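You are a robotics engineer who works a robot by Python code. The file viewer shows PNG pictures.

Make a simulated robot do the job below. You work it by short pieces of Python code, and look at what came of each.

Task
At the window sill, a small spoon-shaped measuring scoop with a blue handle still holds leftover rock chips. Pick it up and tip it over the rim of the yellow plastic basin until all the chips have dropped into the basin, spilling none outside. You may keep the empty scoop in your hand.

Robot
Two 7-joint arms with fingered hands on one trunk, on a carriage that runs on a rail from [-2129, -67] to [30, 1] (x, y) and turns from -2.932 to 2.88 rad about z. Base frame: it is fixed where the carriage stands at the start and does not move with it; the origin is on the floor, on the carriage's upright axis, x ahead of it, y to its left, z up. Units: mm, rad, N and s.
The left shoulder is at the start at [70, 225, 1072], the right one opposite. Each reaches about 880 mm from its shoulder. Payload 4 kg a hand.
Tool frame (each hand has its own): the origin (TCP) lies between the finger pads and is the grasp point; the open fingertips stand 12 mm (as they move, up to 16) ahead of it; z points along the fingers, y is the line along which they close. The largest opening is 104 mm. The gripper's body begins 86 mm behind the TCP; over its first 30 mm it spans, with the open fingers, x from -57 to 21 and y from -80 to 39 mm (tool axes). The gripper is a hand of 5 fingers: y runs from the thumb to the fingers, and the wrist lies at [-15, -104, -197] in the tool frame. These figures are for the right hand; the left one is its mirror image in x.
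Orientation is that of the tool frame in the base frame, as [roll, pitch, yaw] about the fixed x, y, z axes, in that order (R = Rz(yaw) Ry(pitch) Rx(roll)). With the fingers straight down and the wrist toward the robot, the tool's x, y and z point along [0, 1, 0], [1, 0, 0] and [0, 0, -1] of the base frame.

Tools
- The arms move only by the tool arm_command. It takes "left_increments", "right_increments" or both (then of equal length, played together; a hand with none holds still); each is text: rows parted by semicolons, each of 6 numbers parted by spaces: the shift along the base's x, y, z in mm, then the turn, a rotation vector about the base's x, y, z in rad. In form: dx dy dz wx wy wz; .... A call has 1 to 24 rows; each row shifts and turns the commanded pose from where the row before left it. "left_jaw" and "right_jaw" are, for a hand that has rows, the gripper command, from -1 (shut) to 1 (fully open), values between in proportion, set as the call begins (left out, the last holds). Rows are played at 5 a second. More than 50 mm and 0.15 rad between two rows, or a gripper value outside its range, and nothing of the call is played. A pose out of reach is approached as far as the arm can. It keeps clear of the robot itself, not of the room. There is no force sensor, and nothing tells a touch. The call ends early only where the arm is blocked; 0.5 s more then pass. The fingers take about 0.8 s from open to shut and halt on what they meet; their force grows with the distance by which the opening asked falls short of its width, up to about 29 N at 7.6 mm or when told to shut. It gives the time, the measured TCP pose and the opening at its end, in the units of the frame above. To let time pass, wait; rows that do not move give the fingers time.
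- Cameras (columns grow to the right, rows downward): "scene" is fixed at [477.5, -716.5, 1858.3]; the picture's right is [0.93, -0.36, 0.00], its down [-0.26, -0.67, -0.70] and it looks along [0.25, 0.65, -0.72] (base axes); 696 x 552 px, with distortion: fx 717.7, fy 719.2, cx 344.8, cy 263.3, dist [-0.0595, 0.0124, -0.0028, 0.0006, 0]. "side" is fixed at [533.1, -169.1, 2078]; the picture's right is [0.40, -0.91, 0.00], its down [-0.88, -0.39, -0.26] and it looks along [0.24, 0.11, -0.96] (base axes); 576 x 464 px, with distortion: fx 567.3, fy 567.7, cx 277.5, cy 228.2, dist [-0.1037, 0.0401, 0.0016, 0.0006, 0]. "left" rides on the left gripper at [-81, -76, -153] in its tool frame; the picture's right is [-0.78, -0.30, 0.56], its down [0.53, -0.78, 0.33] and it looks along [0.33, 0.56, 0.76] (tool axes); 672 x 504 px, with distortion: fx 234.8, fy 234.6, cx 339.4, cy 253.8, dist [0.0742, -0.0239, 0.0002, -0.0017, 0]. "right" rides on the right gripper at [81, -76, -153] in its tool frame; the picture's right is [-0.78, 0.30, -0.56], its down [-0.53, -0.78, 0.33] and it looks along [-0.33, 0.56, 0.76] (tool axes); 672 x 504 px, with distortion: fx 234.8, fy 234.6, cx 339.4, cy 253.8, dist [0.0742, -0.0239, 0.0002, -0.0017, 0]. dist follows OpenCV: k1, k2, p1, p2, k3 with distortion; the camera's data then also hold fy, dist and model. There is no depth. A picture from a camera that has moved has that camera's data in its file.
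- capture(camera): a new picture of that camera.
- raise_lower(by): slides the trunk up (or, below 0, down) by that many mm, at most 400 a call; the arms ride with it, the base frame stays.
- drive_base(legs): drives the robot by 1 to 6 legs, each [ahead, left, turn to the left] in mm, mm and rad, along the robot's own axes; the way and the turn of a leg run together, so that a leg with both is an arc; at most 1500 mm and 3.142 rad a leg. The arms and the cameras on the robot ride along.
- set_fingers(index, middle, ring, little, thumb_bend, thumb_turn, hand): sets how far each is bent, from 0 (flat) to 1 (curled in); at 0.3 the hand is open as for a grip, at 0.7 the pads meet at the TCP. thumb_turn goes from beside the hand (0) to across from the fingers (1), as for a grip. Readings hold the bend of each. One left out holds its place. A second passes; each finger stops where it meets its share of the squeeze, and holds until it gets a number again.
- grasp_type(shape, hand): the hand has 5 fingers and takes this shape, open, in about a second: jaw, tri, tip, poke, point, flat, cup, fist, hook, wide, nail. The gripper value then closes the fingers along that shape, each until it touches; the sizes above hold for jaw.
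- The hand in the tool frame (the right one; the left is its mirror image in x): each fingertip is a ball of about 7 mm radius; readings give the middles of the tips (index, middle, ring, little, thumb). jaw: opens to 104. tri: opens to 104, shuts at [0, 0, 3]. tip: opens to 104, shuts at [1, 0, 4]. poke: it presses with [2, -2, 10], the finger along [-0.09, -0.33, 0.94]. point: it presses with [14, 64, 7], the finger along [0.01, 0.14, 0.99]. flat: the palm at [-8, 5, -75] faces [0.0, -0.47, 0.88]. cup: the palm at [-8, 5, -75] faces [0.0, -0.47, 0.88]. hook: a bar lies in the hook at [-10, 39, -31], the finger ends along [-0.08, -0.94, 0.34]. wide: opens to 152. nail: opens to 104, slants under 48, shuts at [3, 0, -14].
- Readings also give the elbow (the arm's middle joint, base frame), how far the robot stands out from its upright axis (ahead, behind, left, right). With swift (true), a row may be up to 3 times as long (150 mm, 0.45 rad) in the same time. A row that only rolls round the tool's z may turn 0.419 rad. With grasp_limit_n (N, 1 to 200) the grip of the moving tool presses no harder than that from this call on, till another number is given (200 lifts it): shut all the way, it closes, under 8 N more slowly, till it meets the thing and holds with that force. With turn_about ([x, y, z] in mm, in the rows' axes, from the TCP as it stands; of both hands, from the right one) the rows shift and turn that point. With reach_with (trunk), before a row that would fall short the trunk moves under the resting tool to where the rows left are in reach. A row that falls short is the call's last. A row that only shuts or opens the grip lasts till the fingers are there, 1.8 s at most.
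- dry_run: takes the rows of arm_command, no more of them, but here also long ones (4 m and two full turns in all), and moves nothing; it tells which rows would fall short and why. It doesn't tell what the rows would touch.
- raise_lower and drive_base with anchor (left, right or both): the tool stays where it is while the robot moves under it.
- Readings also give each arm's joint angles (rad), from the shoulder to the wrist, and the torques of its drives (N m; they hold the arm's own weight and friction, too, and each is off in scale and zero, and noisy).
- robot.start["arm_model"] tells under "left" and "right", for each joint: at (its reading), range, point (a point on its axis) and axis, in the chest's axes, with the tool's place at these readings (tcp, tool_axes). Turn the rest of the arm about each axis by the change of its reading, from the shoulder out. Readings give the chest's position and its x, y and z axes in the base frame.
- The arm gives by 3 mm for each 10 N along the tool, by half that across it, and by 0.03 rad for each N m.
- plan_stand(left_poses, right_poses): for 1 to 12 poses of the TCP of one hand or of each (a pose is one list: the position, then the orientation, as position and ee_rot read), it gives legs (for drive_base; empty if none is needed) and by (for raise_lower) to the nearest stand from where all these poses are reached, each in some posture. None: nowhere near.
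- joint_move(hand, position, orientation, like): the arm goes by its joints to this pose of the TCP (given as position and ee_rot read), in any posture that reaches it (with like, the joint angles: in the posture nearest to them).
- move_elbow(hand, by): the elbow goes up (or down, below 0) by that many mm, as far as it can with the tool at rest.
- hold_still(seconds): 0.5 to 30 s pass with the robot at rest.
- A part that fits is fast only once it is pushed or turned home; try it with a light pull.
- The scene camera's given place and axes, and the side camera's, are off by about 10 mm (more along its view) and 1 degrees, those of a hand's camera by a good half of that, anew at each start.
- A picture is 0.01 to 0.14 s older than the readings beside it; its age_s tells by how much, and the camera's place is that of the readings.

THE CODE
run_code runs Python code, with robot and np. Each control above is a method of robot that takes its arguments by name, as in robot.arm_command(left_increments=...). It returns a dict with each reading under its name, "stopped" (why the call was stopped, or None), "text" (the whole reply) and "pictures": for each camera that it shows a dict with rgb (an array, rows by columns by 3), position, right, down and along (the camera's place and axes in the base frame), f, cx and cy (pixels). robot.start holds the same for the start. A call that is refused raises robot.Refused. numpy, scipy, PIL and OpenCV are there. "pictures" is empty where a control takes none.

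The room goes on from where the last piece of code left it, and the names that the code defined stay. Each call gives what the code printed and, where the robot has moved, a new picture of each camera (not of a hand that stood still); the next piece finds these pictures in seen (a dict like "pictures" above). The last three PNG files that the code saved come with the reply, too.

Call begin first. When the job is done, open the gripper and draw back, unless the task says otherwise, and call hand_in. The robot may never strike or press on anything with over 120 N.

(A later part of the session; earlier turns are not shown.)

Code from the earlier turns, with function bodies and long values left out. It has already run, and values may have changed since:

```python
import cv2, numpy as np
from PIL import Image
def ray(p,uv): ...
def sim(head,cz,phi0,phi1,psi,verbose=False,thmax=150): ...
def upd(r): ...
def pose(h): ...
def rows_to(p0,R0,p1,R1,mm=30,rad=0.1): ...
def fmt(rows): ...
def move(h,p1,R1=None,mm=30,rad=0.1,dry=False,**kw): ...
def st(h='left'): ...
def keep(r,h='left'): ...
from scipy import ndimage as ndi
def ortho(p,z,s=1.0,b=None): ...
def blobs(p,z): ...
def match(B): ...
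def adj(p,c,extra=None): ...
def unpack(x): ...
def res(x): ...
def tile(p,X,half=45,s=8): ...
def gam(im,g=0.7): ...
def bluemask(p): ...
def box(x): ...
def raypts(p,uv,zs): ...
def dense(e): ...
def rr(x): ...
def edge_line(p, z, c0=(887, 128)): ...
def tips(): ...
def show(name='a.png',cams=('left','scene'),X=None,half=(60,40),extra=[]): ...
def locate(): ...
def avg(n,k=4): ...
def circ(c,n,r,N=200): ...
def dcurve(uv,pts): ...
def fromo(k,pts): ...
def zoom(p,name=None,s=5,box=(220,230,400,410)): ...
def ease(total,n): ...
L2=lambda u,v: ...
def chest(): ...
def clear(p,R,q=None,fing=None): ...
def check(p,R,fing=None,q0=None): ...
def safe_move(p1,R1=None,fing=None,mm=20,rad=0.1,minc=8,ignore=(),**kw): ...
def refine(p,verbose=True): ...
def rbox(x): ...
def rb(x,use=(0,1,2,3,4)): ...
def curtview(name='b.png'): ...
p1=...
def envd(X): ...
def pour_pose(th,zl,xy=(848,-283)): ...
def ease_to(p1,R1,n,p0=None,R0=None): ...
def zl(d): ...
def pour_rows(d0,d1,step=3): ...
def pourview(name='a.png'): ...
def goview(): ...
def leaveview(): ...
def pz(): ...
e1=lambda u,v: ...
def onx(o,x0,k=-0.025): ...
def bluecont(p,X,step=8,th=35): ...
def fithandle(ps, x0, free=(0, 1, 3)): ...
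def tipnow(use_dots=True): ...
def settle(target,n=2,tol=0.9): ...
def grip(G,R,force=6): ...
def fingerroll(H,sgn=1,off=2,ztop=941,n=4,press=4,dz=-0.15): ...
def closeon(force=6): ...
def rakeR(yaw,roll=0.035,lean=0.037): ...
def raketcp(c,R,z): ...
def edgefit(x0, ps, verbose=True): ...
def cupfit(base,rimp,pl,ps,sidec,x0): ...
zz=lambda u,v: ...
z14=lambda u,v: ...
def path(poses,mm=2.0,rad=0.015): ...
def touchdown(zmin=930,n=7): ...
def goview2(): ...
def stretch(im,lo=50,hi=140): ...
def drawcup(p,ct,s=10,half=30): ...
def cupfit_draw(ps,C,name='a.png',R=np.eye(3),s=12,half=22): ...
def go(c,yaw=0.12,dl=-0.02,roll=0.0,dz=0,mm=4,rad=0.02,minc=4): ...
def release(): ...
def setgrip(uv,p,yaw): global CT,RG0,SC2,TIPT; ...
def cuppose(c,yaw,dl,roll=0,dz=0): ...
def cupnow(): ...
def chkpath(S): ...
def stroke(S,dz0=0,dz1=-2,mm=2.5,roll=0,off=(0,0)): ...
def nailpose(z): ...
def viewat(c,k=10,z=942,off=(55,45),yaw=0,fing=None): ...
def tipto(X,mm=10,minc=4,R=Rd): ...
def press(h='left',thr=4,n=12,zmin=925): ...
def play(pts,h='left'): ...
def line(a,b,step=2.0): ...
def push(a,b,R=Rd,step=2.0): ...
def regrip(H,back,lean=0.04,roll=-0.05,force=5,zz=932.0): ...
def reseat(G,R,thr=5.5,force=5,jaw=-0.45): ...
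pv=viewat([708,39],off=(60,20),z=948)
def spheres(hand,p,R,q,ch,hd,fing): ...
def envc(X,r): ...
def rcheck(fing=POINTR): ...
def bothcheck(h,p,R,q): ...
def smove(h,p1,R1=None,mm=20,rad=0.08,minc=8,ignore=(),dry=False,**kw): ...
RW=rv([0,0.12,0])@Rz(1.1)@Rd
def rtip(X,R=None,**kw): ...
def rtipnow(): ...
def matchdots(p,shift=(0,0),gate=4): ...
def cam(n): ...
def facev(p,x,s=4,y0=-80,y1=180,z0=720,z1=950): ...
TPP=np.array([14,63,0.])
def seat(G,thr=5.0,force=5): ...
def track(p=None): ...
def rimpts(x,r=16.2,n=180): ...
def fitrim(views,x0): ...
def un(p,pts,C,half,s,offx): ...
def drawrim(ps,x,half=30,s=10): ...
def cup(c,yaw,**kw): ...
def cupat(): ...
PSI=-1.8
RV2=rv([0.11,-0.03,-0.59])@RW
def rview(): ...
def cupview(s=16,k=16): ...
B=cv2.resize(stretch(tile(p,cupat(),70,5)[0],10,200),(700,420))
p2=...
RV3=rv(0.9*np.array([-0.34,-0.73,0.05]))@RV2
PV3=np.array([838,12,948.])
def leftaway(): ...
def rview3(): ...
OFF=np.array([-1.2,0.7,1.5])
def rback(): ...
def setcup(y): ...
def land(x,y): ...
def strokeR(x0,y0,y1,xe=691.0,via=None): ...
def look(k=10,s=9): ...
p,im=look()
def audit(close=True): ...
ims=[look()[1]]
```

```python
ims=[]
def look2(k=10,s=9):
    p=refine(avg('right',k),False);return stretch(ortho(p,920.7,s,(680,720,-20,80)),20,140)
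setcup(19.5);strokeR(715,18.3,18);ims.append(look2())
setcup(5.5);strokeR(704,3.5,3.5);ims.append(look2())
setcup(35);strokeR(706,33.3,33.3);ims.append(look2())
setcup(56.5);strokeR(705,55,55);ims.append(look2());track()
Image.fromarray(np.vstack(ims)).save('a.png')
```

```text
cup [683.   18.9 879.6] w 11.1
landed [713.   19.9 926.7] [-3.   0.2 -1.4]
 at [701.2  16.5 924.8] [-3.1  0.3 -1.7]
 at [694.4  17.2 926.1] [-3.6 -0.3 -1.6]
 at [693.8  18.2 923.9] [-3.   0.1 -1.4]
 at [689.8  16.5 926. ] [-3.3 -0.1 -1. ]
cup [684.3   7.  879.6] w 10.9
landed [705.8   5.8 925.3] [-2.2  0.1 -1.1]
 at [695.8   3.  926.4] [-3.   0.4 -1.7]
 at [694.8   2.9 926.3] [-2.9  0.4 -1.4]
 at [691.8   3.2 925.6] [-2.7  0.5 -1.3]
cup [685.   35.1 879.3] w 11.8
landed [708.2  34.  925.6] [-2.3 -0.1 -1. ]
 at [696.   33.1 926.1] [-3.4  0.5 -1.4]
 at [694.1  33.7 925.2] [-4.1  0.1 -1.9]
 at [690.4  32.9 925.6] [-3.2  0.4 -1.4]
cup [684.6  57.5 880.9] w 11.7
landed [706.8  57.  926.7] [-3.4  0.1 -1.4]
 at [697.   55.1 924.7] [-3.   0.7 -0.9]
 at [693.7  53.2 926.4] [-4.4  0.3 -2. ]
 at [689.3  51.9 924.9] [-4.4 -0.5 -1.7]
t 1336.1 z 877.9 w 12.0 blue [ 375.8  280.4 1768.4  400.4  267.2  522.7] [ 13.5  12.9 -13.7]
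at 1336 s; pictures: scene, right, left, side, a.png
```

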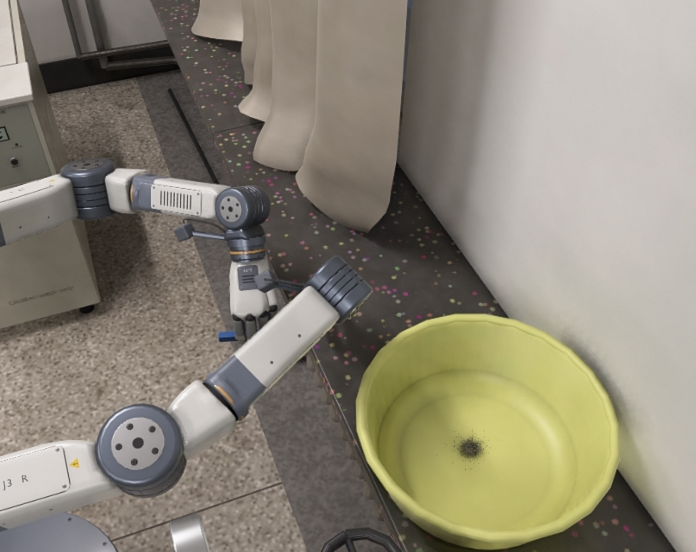

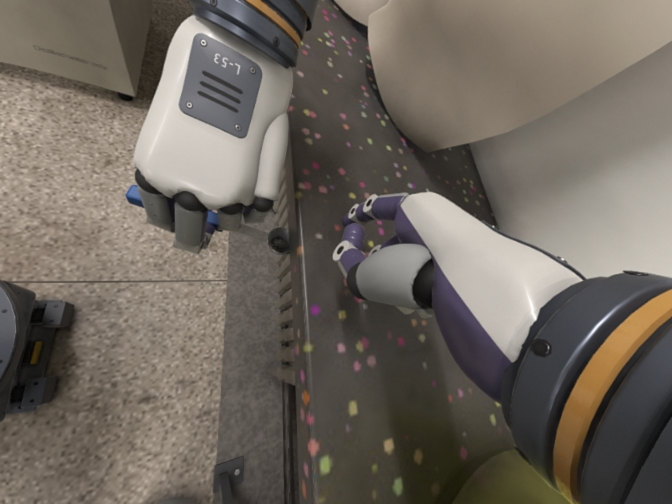

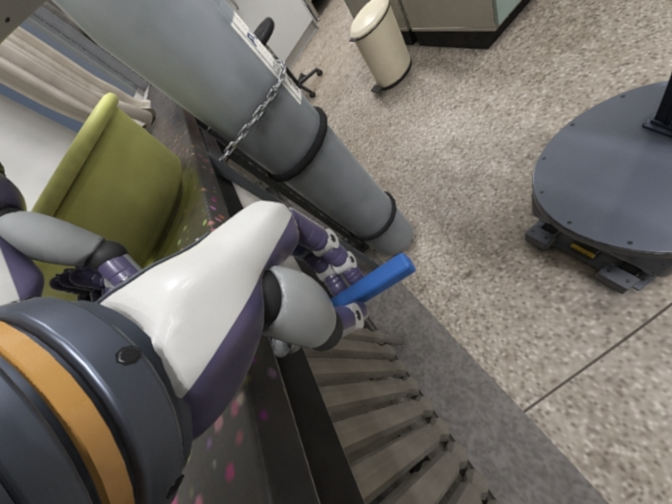

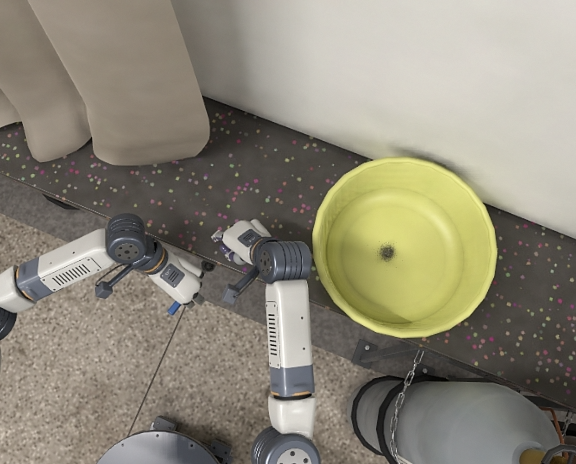

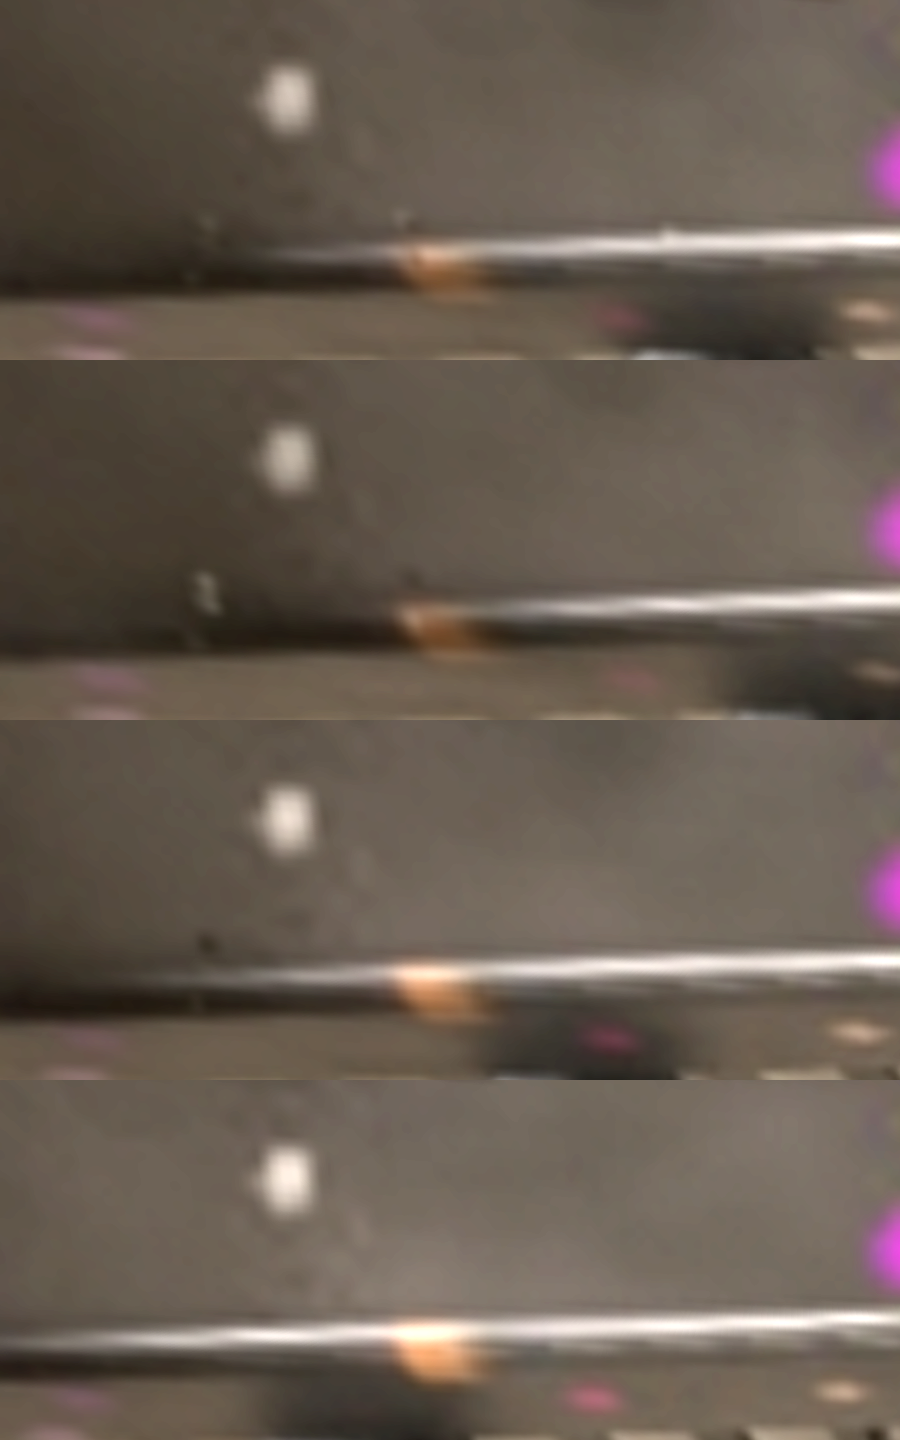

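```python
C=cupat();cup([660,C[1],878],PSI,mm=4);cup([655,45,900],PSI,mm=8)
rview();cup([655,45,950],PSI,mm=10);cup([664,34,1005],PSI,mm=10,minc=12);track()
p=avg('right',12);C=cupat();B=stretch(ortho(p,C[2]-13,30,(C[0]-13,C[0]+15,C[1]-11,C[1]+17)),10,130);Image.fromarray(B).save('a.png')
leftaway();p1=rview3()
Image.fromarray(stretch(ortho(p1,920.8,7,(680,840,-40,150)),20,150)).save('b.png')
smove('right',PV3+[-10,-55,3],RV3,dry=True)
smove('right',PV3+[-10,-55,3],RV3,mm=10,minc=15);p2=refine(avg('right',12))
Image.fromarray(stretch(ortho(p2,920.8,7,(680,840,-95,95)),20,150)).save('c.png')
```

```text
Traceback (most recent call last):
  File "code177", line 2, in <module>
    rview();cup([655,45,950],PSI,mm=10);cup([664,34,1005],PSI,mm=10,minc=12);track()
    ~~~~~^^
  File "code167", line 3, in rview
    p,R=pose('right');smove('right',[max(p[0],735),p[1],965],R,mm=10,minc=5);smove('right',[786,10,962],RV2,mm=12,rad=0.07);smove('right',[786,10,945],RV2,mm=8)
                      ~~~~~^^^^^^^^^^^^^^^^^^^^^^^^^^^^^^^^^^^^^^^^^^^^^^^^^
  File "code148", line 15, in smove
    if em>2 or min(v for k,v in worst.items() if k not in ignore)<minc or worst['curt']<15: raise RuntimeError('unsafe %s ik %s'%(worst,em))
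                                                                                            ^^^^^^^^^^^^^^^^^^^^^^^^^^^^^^^^^^^^^^^^^^^^^^^^
RuntimeError: unsafe {'sill': 22, 'wall': 220, 'curt': 152, 'basin': 54, 'cyl': 172, 'reg': 194, 'LR': 80} ik 2.4099271245504648
at 1339 s; pictures: scene, left, side
```

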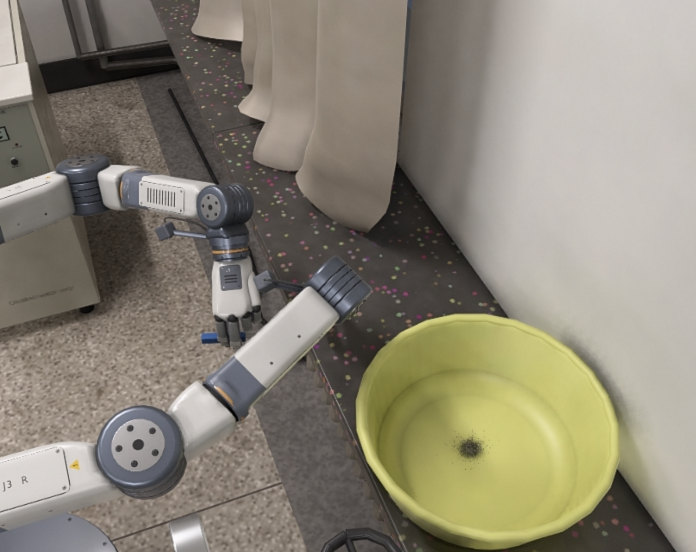

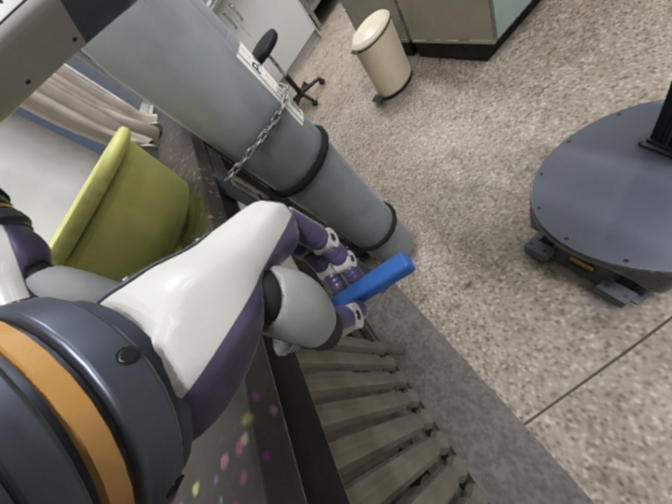

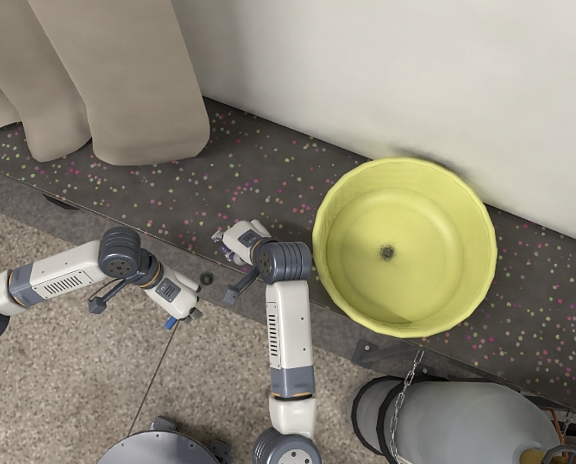

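```python
def rview():
    smove('right',[725,-20,962],None,mm=10,minc=5);smove('right',[780,5,960],RV2,mm=12,rad=0.07);smove('right',[786,10,945],RV2,mm=8)
rview();cup([655,45,950],PSI,mm=10);cup([664,34,1005],PSI,mm=10,minc=12);track()
p=avg('right',12);C=cupat();B=stretch(ortho(p,C[2]-13,30,(C[0]-13,C[0]+15,C[1]-11,C[1]+17)),10,130);Image.fromarray(B).save('a.png')
leftaway();p1=rview3()
Image.fromarray(stretch(ortho(p1,920.8,7,(680,840,-40,150)),20,150)).save('b.png')
smove('right',PV3+[-10,-55,3],RV3,dry=True)
smove('right',PV3+[-10,-55,3],RV3,mm=10,minc=15);p2=refine(avg('right',12))
Image.fromarray(stretch(ortho(p2,920.8,7,(680,840,-95,95)),20,150)).save('c.png')
```

```text
t 1346.3 z 1004.0 w 11.9 blue [ 375.8  278.  1849.9  399.9  263.5  528.4] [ 13.3  12.7 -12.5]
refine 59 0.18 [ 0.653  -2.5666 -0.0839 -0.0008  0.0009  0.0039]
{'sill': 34, 'wall': 148, 'curt': 111, 'basin': 38, 'cyl': 94, 'reg': 124, 'LR': 148} 0.0 [ 1.62  0.18 -1.74  1.07  0.75 -0.55  0.59]
refine 15 0.23 [-0.551  -2.455  -1.3596  0.0003 -0.0016  0.0021]
at 1357 s; pictures: scene, right, left, side, a.png, b.png, c.png
```

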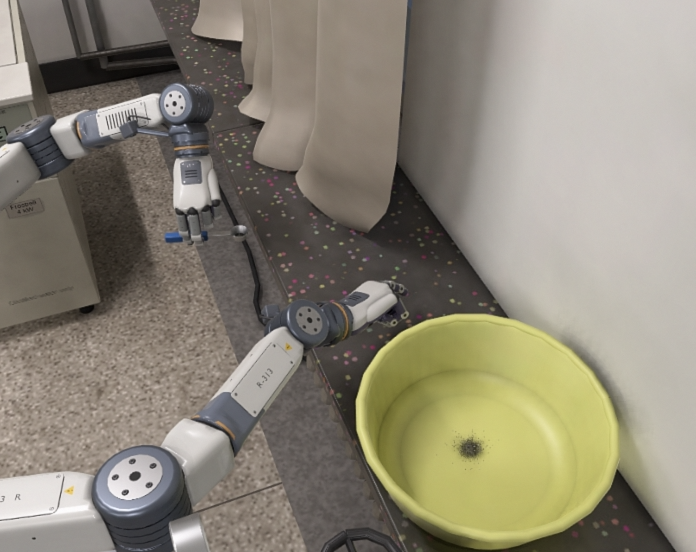

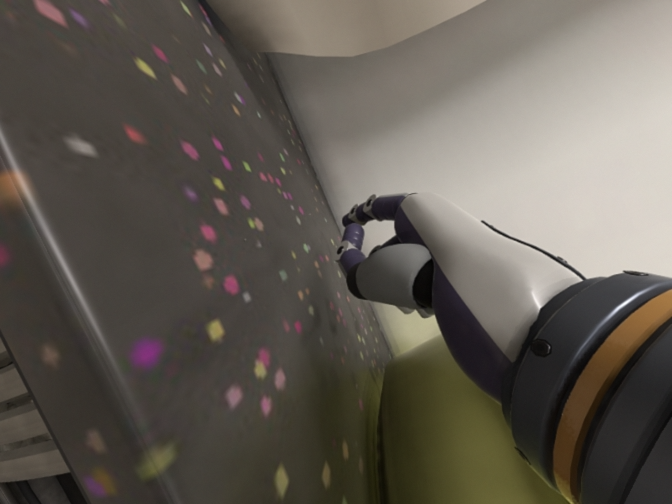

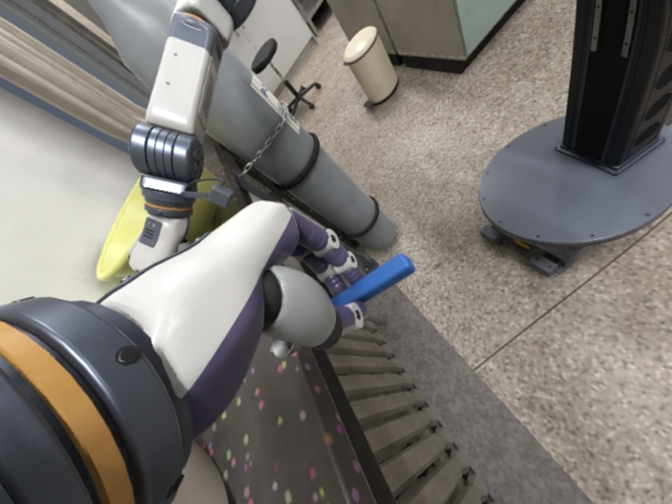

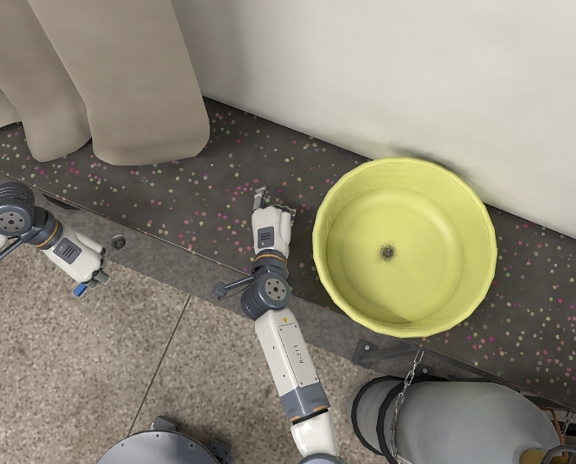

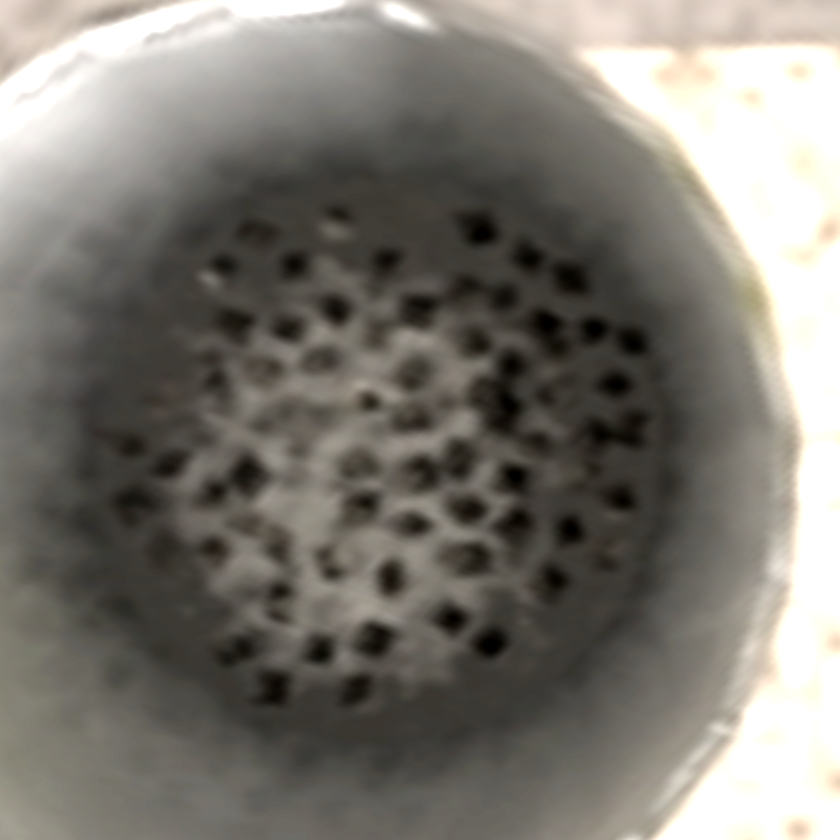

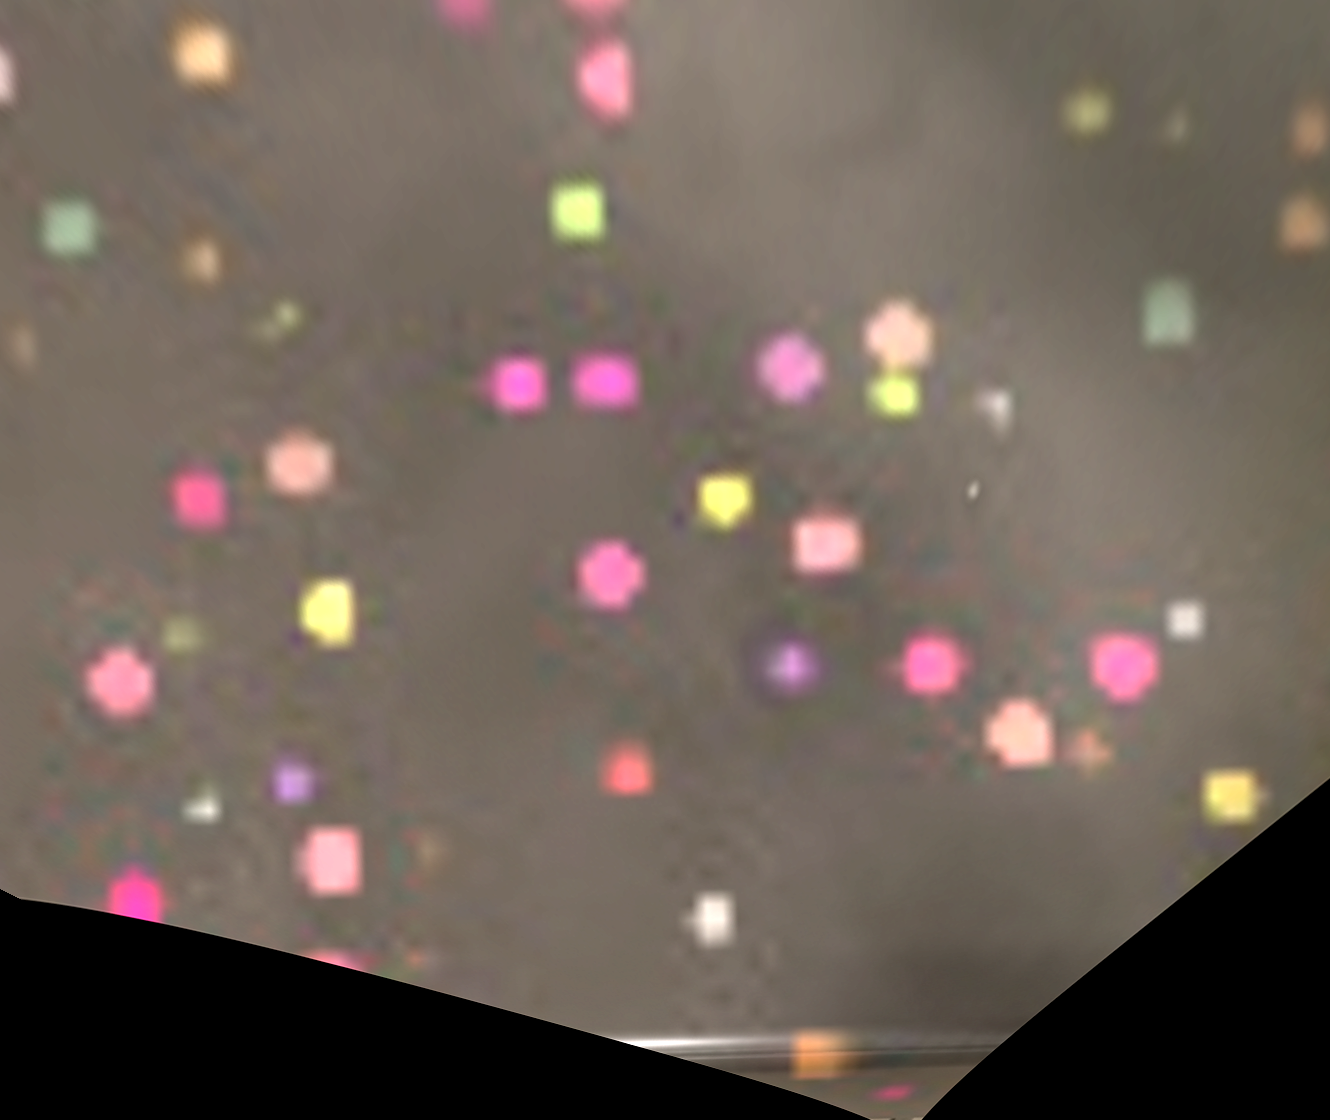

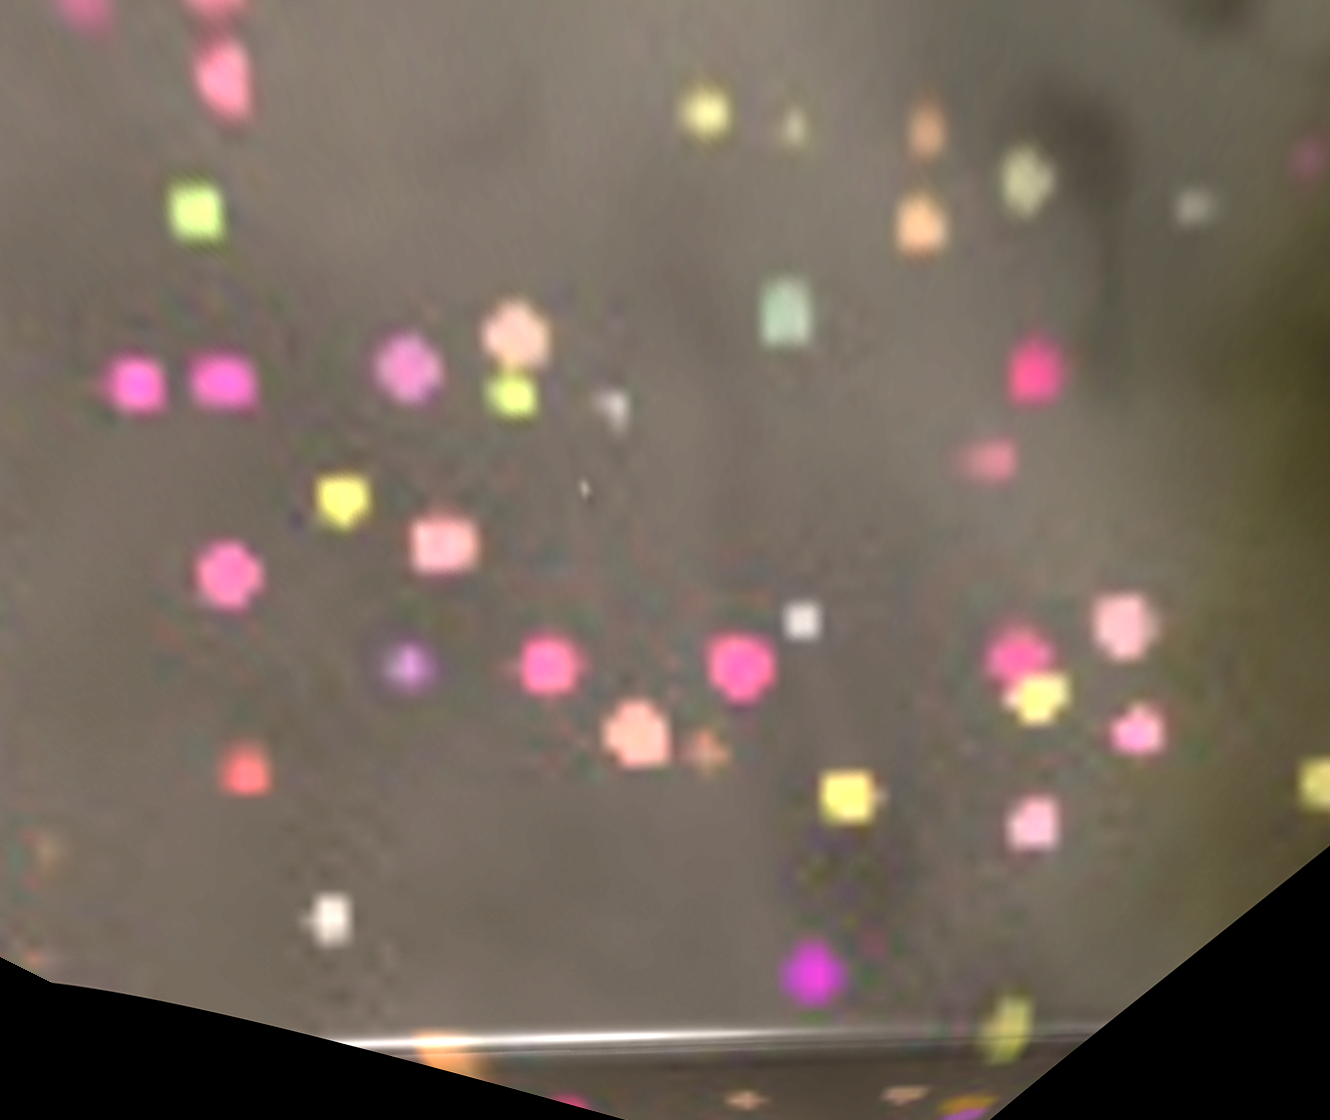

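```python
def specks(p,b=(692,1015,-120,260),thr=3.0):
    g=p['rgb'].astype(np.float32).mean(2)
    d=ndi.gaussian_filter(g,0.6)-ndi.median_filter(g,5)
    bg=ndi.median_filter(g,7);ring=ndi.maximum_filter(bg,7)-ndi.minimum_filter(bg,7)
    m=(np.abs(d)==ndi.maximum_filter(np.abs(d),5))&(np.abs(d)>thr)&(ring<7)&(bg<125);out=[]
    for v,u in zip(*np.nonzero(m)):
        o,dr=ray(p,(float(u),float(v)))
        if dr[2]>-0.05: continue
        X=o+dr*(920.8-o[2])/dr[2]
        if b[0]<X[0]<b[1] and b[2]<X[1]<b[3]: out.append((round(X[0]),round(X[1]),round(float(d[v,u]),1),int(u),int(v)))
    return out
print(specks(p1));print(specks(p2))
views=[]
for dp in ([0,60,3],[45,20,3]):
    try:
        smove('right',PV3+[0,0,3],RV3,mm=12,minc=15);smove('right',PV3+dp,RV3,mm=12,minc=15);p=refine(avg('right',14));views.append(p);print(dp,p['position'].round(0),specks(p))
    except RuntimeError as e: print(dp,e)
print('earlier far view',specks(pv))
if views: Image.fromarray(stretch(ortho(views[-1],920.8,4.5,(740,1020,-110,200)),20,150)).save('a.png')
```

```text
[(912, 210, 11.0, 261, 111), (996, 245, 6.0, 283, 115), (790, 147, 4.1, 195, 118), (940, 215, 9.3, 272, 118), (792, 146, 4.9, 198, 120), (941, 211, 8.4, 274, 122), (911, 169, 4.8, 276, 147), (928, 166, 8.0, 284, 154), (939, 157, 4.8, 291, 164), (879, 139, 35.6, 273, 166), (964, 157, 19.7, 299, 169), (793, 112, 5.1, 223, 173), (795, 109, 13.1, 228, 179), (963, 142, 19.6, 303, 179), (952, 108, 10.4, 310, 202), (903, 86, 17.3, 303, 217), (957, 72, 6.2, 322, 228), (958, 59, 14.7, 326, 237), (945, 43, 14.4, 328, 249), (864, 39, 26.7, 307, 261), (766, 53, -3.6, 233, 266), (924, -16, -4.2, 342, 296), (927, -28, 17.3, 346, 304), (903, -22, 22.6, 340, 306), (927, -44, 31.7, 351, 316), (926, -47, 30.8, 352, 319), (959, -61, 6.5, 360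, 319), (973, -75, 7.9, 365, 324), (864, -29, 7.9, 334, 327), (861, -33, 7.4, 335, 332), (770, 11, 22.7, 267, 333), (984, -99, 14.2, 372, 336), (821, -18, 7.9, 316, 338), (920, -78, 20.9, 361, 345), (948, -103, 14.3, 371, 352), (913, -89, -3.4, 364, 357), (823, -36, 7.2, 325, 358), (949, -113, 16.0, 374, 359), (820, -38, 9.3, 325, 362), (913, -101, 15.1, 368, 367), (880, -102, 4.5, 365, 387)]
[(790, 146, 4.4, 174, 37), (792, 146, 5.5, 177, 40), (944, 235, 12.3, 255, 62), (912, 210, 10.9, 248, 65), (773, 117, -3.5, 170, 66), (960, 238, 13.1, 261, 68), (942, 212, 9.5, 262, 80), (792, 111, 4.4, 202, 95), (795, 108, 12.6, 207, 101), (911, 169, 6.3, 263, 101), (928, 165, 9.3, 272, 112), (880, 141, 29.4, 258, 113), (879, 137, 32.8, 259, 116), (975, 182, 11.2, 284, 116), (954, 168, 8.3, 281, 119), (992, 182, 17.0, 289, 121), (942, 157, 4.1, 280, 123), (965, 153, 17.6, 289, 133), (961, 140, 17.2, 292, 142), (794, 75, -3.2, 227, 149), (894, 102, 24.5, 280, 154), (895, 96, 25.9, 283, 160), (903, 85, 14.9, 290, 171), (864, 39, 30.1, 292, 207), (945, 44, 12.6, 316, 208), (910, 34, 12.1, 310, 214), (967, 29, 20.7, 325, 219), (770, 11, 17.8, 245, 239), (926, -16, -3.3, 330, 252), (905, -19, 20.3, 326, 256), (821, -18, 13.8, 298, 269), (921, -78, 21.5, 348, 299), (946, -101, 13.7, 358, 309), (914, -94, -4.7, 352, 313), (949, -114, 13.1, 362, 317), (866, -104, 3.3, 348, 340), (816, -92, 4.8, 331, 356)]
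refine 52 0.16 [-0.0145 -2.8133 -0.5558 -0.0022 -0.0013  0.0012]
[0, 60, 3] [ 656.  104. 1007.] [(912, 212, 9.2, 283, 164), (911, 169, 6.1, 298, 200), (955, 169, 10.8, 311, 203), (928, 164, 11.8, 305, 205), (941, 157, 7.0, 311, 211), (789, 147, 4.8, 235, 213), (963, 156, 19.4, 317, 213), (983, 157, 5.0, 321, 213), (792, 147, 4.7, 238, 214), (963, 141, 23.6, 321, 223), (879, 140, 39.2, 297, 224), (955, 111, 10.5, 328, 244), (795, 105, -3.2, 267, 273), (864, 40, 19.6, 331, 321), (963, -15, 12.4, 365, 329), (926, -16, -3.1, 362, 344), (921, -18, -3.4, 362, 347), (928, -28, 14.7, 366, 352), (902, -21, 20.3, 361, 359), (958, -58, 7.4, 377, 361), (926, -45, 30.4, 371, 366), (972, -74, 9.1, 382, 366), (921, -77, 25.5, 381, 394), (948, -100, 15.2, 389, 396), (892, -61, 20.8, 374, 399), (947, -103, 15.3, 390, 399), (891, -64, 24.6, 375, 402), (948, -113, 12.0, 393, 406), (913, -86, -3.3, 384, 407), (823, -18, 10.3, 346, 413), (782, 8, 7.0, 317, 426), (906, -110, -3.4, 392, 432), (823, -36, 12.4, 355, 435), (770, 10, 9.1, 308, 441), (877, -100, 3.5, 388, 447), (864, -103, 7.6, 389, 463)]
[45, 20, 3] unsafe {'sill': 34, 'wall': 97, 'curt': 64, 'basin': 81, 'cyl': 161, 'reg': 197, 'LR': 132} ik 2.258851852771242
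earlier far view [(967, -113, 17.8, 431, 65), (988, -100, 30.6, 411, 69), (972, -74, 20.4, 397, 93), (880, -101, 6.2, 468, 110), (953, -54, 3.0, 389, 114), (929, -29, 28.1, 379, 141), (918, -16, 4.2, 373, 154), (946, 42, 19.8, 327, 174), (960, 71, 13.0, 308, 182), (976, 99, 8.0, 291, 188), (905, 34, 14.4, 342, 190), (975, 116, 15.7, 283, 196), (822, -19, 10.4, 416, 210), (904, 85, 15.9, 310, 217), (898, 108, 3.6, 298, 231), (869, 101, 13.4, 307, 245), (695, -79, 6.9, 659, 308), (695, -77, 5.4, 654, 310), (695, -42, 3.8, 573, 340), (695, -29, 5.8, 547, 350), (716, 33, 12.8, 425, 354), (715, 30, 12.1, 430, 355), (695, -23, 7.2, 535, 355), (713, 28, 16.9, 434, 356), (715, 34, 13.6, 424, 357), (713, 31, 5.8, 429, 358), (711, 25, 16.1, 439, 358), (710, 30, 20.7, 433, 362), (705, 43, 6.9, 420, 378), (692, 77, 9.3, 386, 416)]
at 1362 s; pictures: scene, right, side, a.png
```

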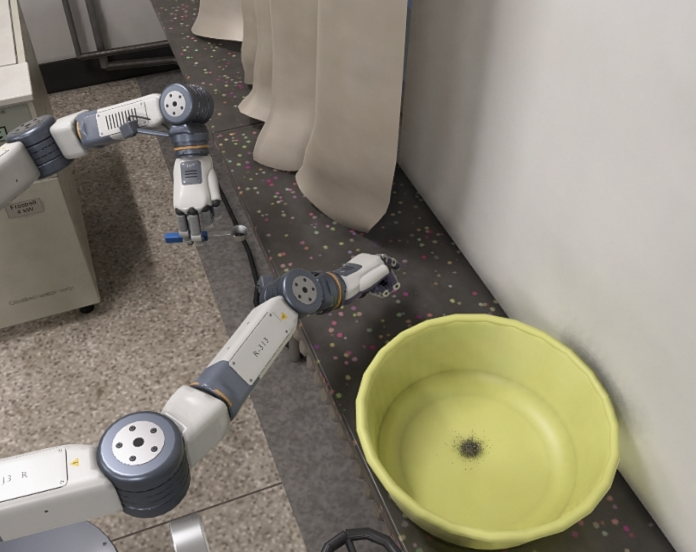

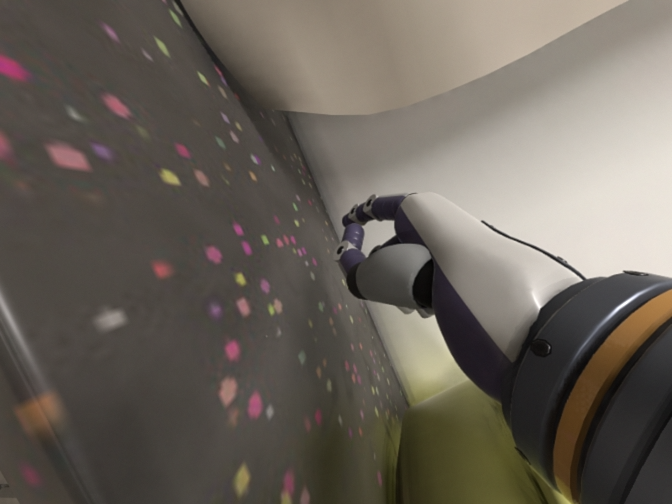

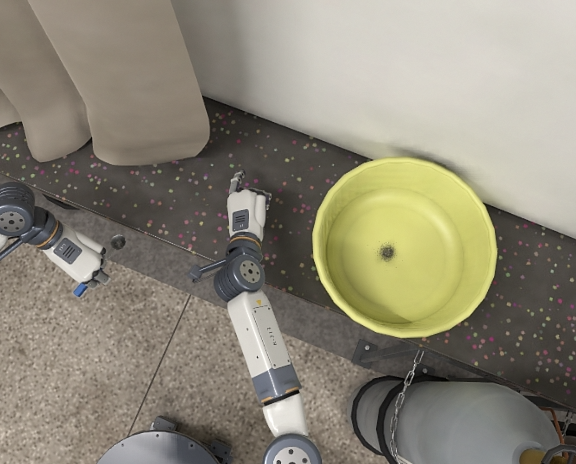

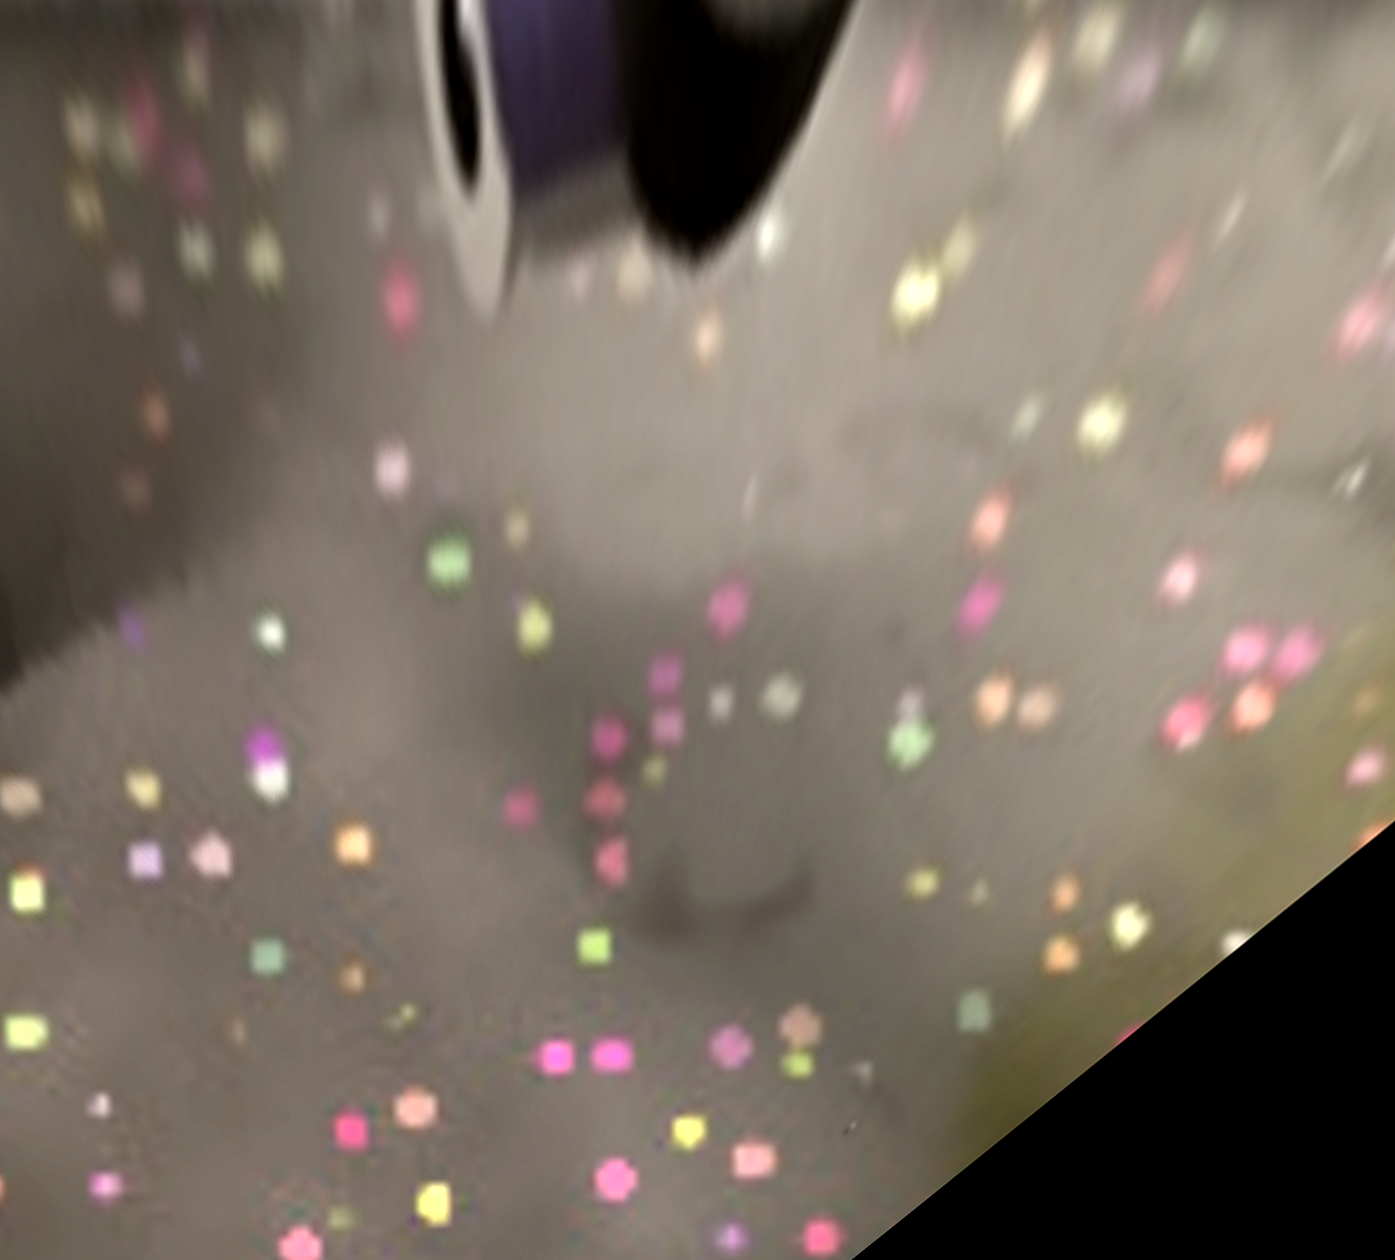

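```python
import inspect
print(pose('left'),pose('right'),chest())
print(RW,RV2,RV3,PV3,TPP)
```

```text
(array([561.2, 240.4, 984.1]), array([[ 0.9738, -0.2266,  0.0212],
       [-0.2259, -0.9737, -0.0281],
       [ 0.027 ,  0.0226, -0.9994]])) (array([837.1,  11.9, 951.9]), array([[-0.4387,  0.6907,  0.5748],
       [ 0.7932,  0.5983, -0.1135],
       [-0.4223,  0.4061, -0.8104]])) (array([  27.5,   -0.6, 1098.3]), -0.097)
[[-0.8848  0.4503 -0.1197]
 [ 0.4536  0.8912  0.    ]
 [ 0.1067 -0.0543 -0.9928]] [[-0.4903  0.8706 -0.0402]
 [ 0.8568  0.4899  0.1609]
 [ 0.1597  0.0445 -0.9862]] [[-0.4384  0.69    0.576 ]
 [ 0.7927  0.5989 -0.114 ]
 [-0.4236  0.4066 -0.8095]] [838.  12. 948.] [14. 63.  0.]
at 1362 s; pictures: none, as the robot has not moved
```

```python
p=avg('right',12)
try: p=refine(p)
except Exception as e: print('norefine',e)
print(specks(p))
a=stretch(ortho(p,920.7,7,(685,830,-60,80)),20,140)
Image.fromarray(a).save('a.png')
Image.fromarray(p['rgb'].astype(np.uint8)).resize((1344,1008)).save('b.png')
q=cam('side');Image.fromarray(q['rgb'].astype(np.uint8)).resize((1152,928)).save('c.png')
```

```text
refine 60 0.17 [ 0.0767 -2.0165 -0.3237 -0.0017 -0.0003  0.0038]
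[(913, 209, 11.0, 262, 115), (940, 216, 8.9, 272, 120), (790, 147, 4.5, 195, 122), (792, 146, 5.3, 198, 124), (942, 211, 8.6, 274, 124), (990, 210, 8.2, 291, 139), (910, 170, 4.6, 275, 148), (974, 183, 12.8, 294, 154), (927, 165, 8.2, 284, 157), (773, 117, -3.4, 192, 160), (958, 170, 8.7, 293, 160), (939, 157, 5.6, 291, 166), (879, 138, 35.3, 273, 169), (964, 156, 19.6, 299, 171), (793, 111, 4.7, 223, 178), (795, 109, 12.1, 227, 182), (964, 139, 21.1, 304, 183), (952, 108, 8.6, 310, 204), (895, 101, 26.8, 294, 205), (894, 98, 23.3, 295, 208), (902, 84, 15.0, 303, 220), (960, 59, 15.8, 326, 238), (947, 43, 14.7, 328, 250), (864, 40, 26.9, 306, 262), (766, 53, -4.2, 232, 269), (923, -18, -4.1, 342, 299), (927, -29, 22.7, 346, 306), (905, -22, 19.9, 340, 307), (926, -45, 34.5, 351, 319), (961, -62, 6.5, 360, 320), (970, -73, 4.4, 364, 325), (865, -30, 8.4, 334, 329), (770, 11, 16.4, 266, 336), (985, -99, 19.5, 372, 337), (821, -18, 7.3, 315, 340), (920, -79, 19.4, 361, 347), (822, -36, 6.7, 324, 360), (948, -114, 15.7, 374, 361), (820, -38, 8.6, 324, 364), (915, -102, 7.7, 368, 368), (879, -101, 5.9, 364, 388), (864, -103, 8.6, 363, 401), (834, -106, 11.2, 360, 431)]
at 1362 s; pictures: a.png, b.png, c.png
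```

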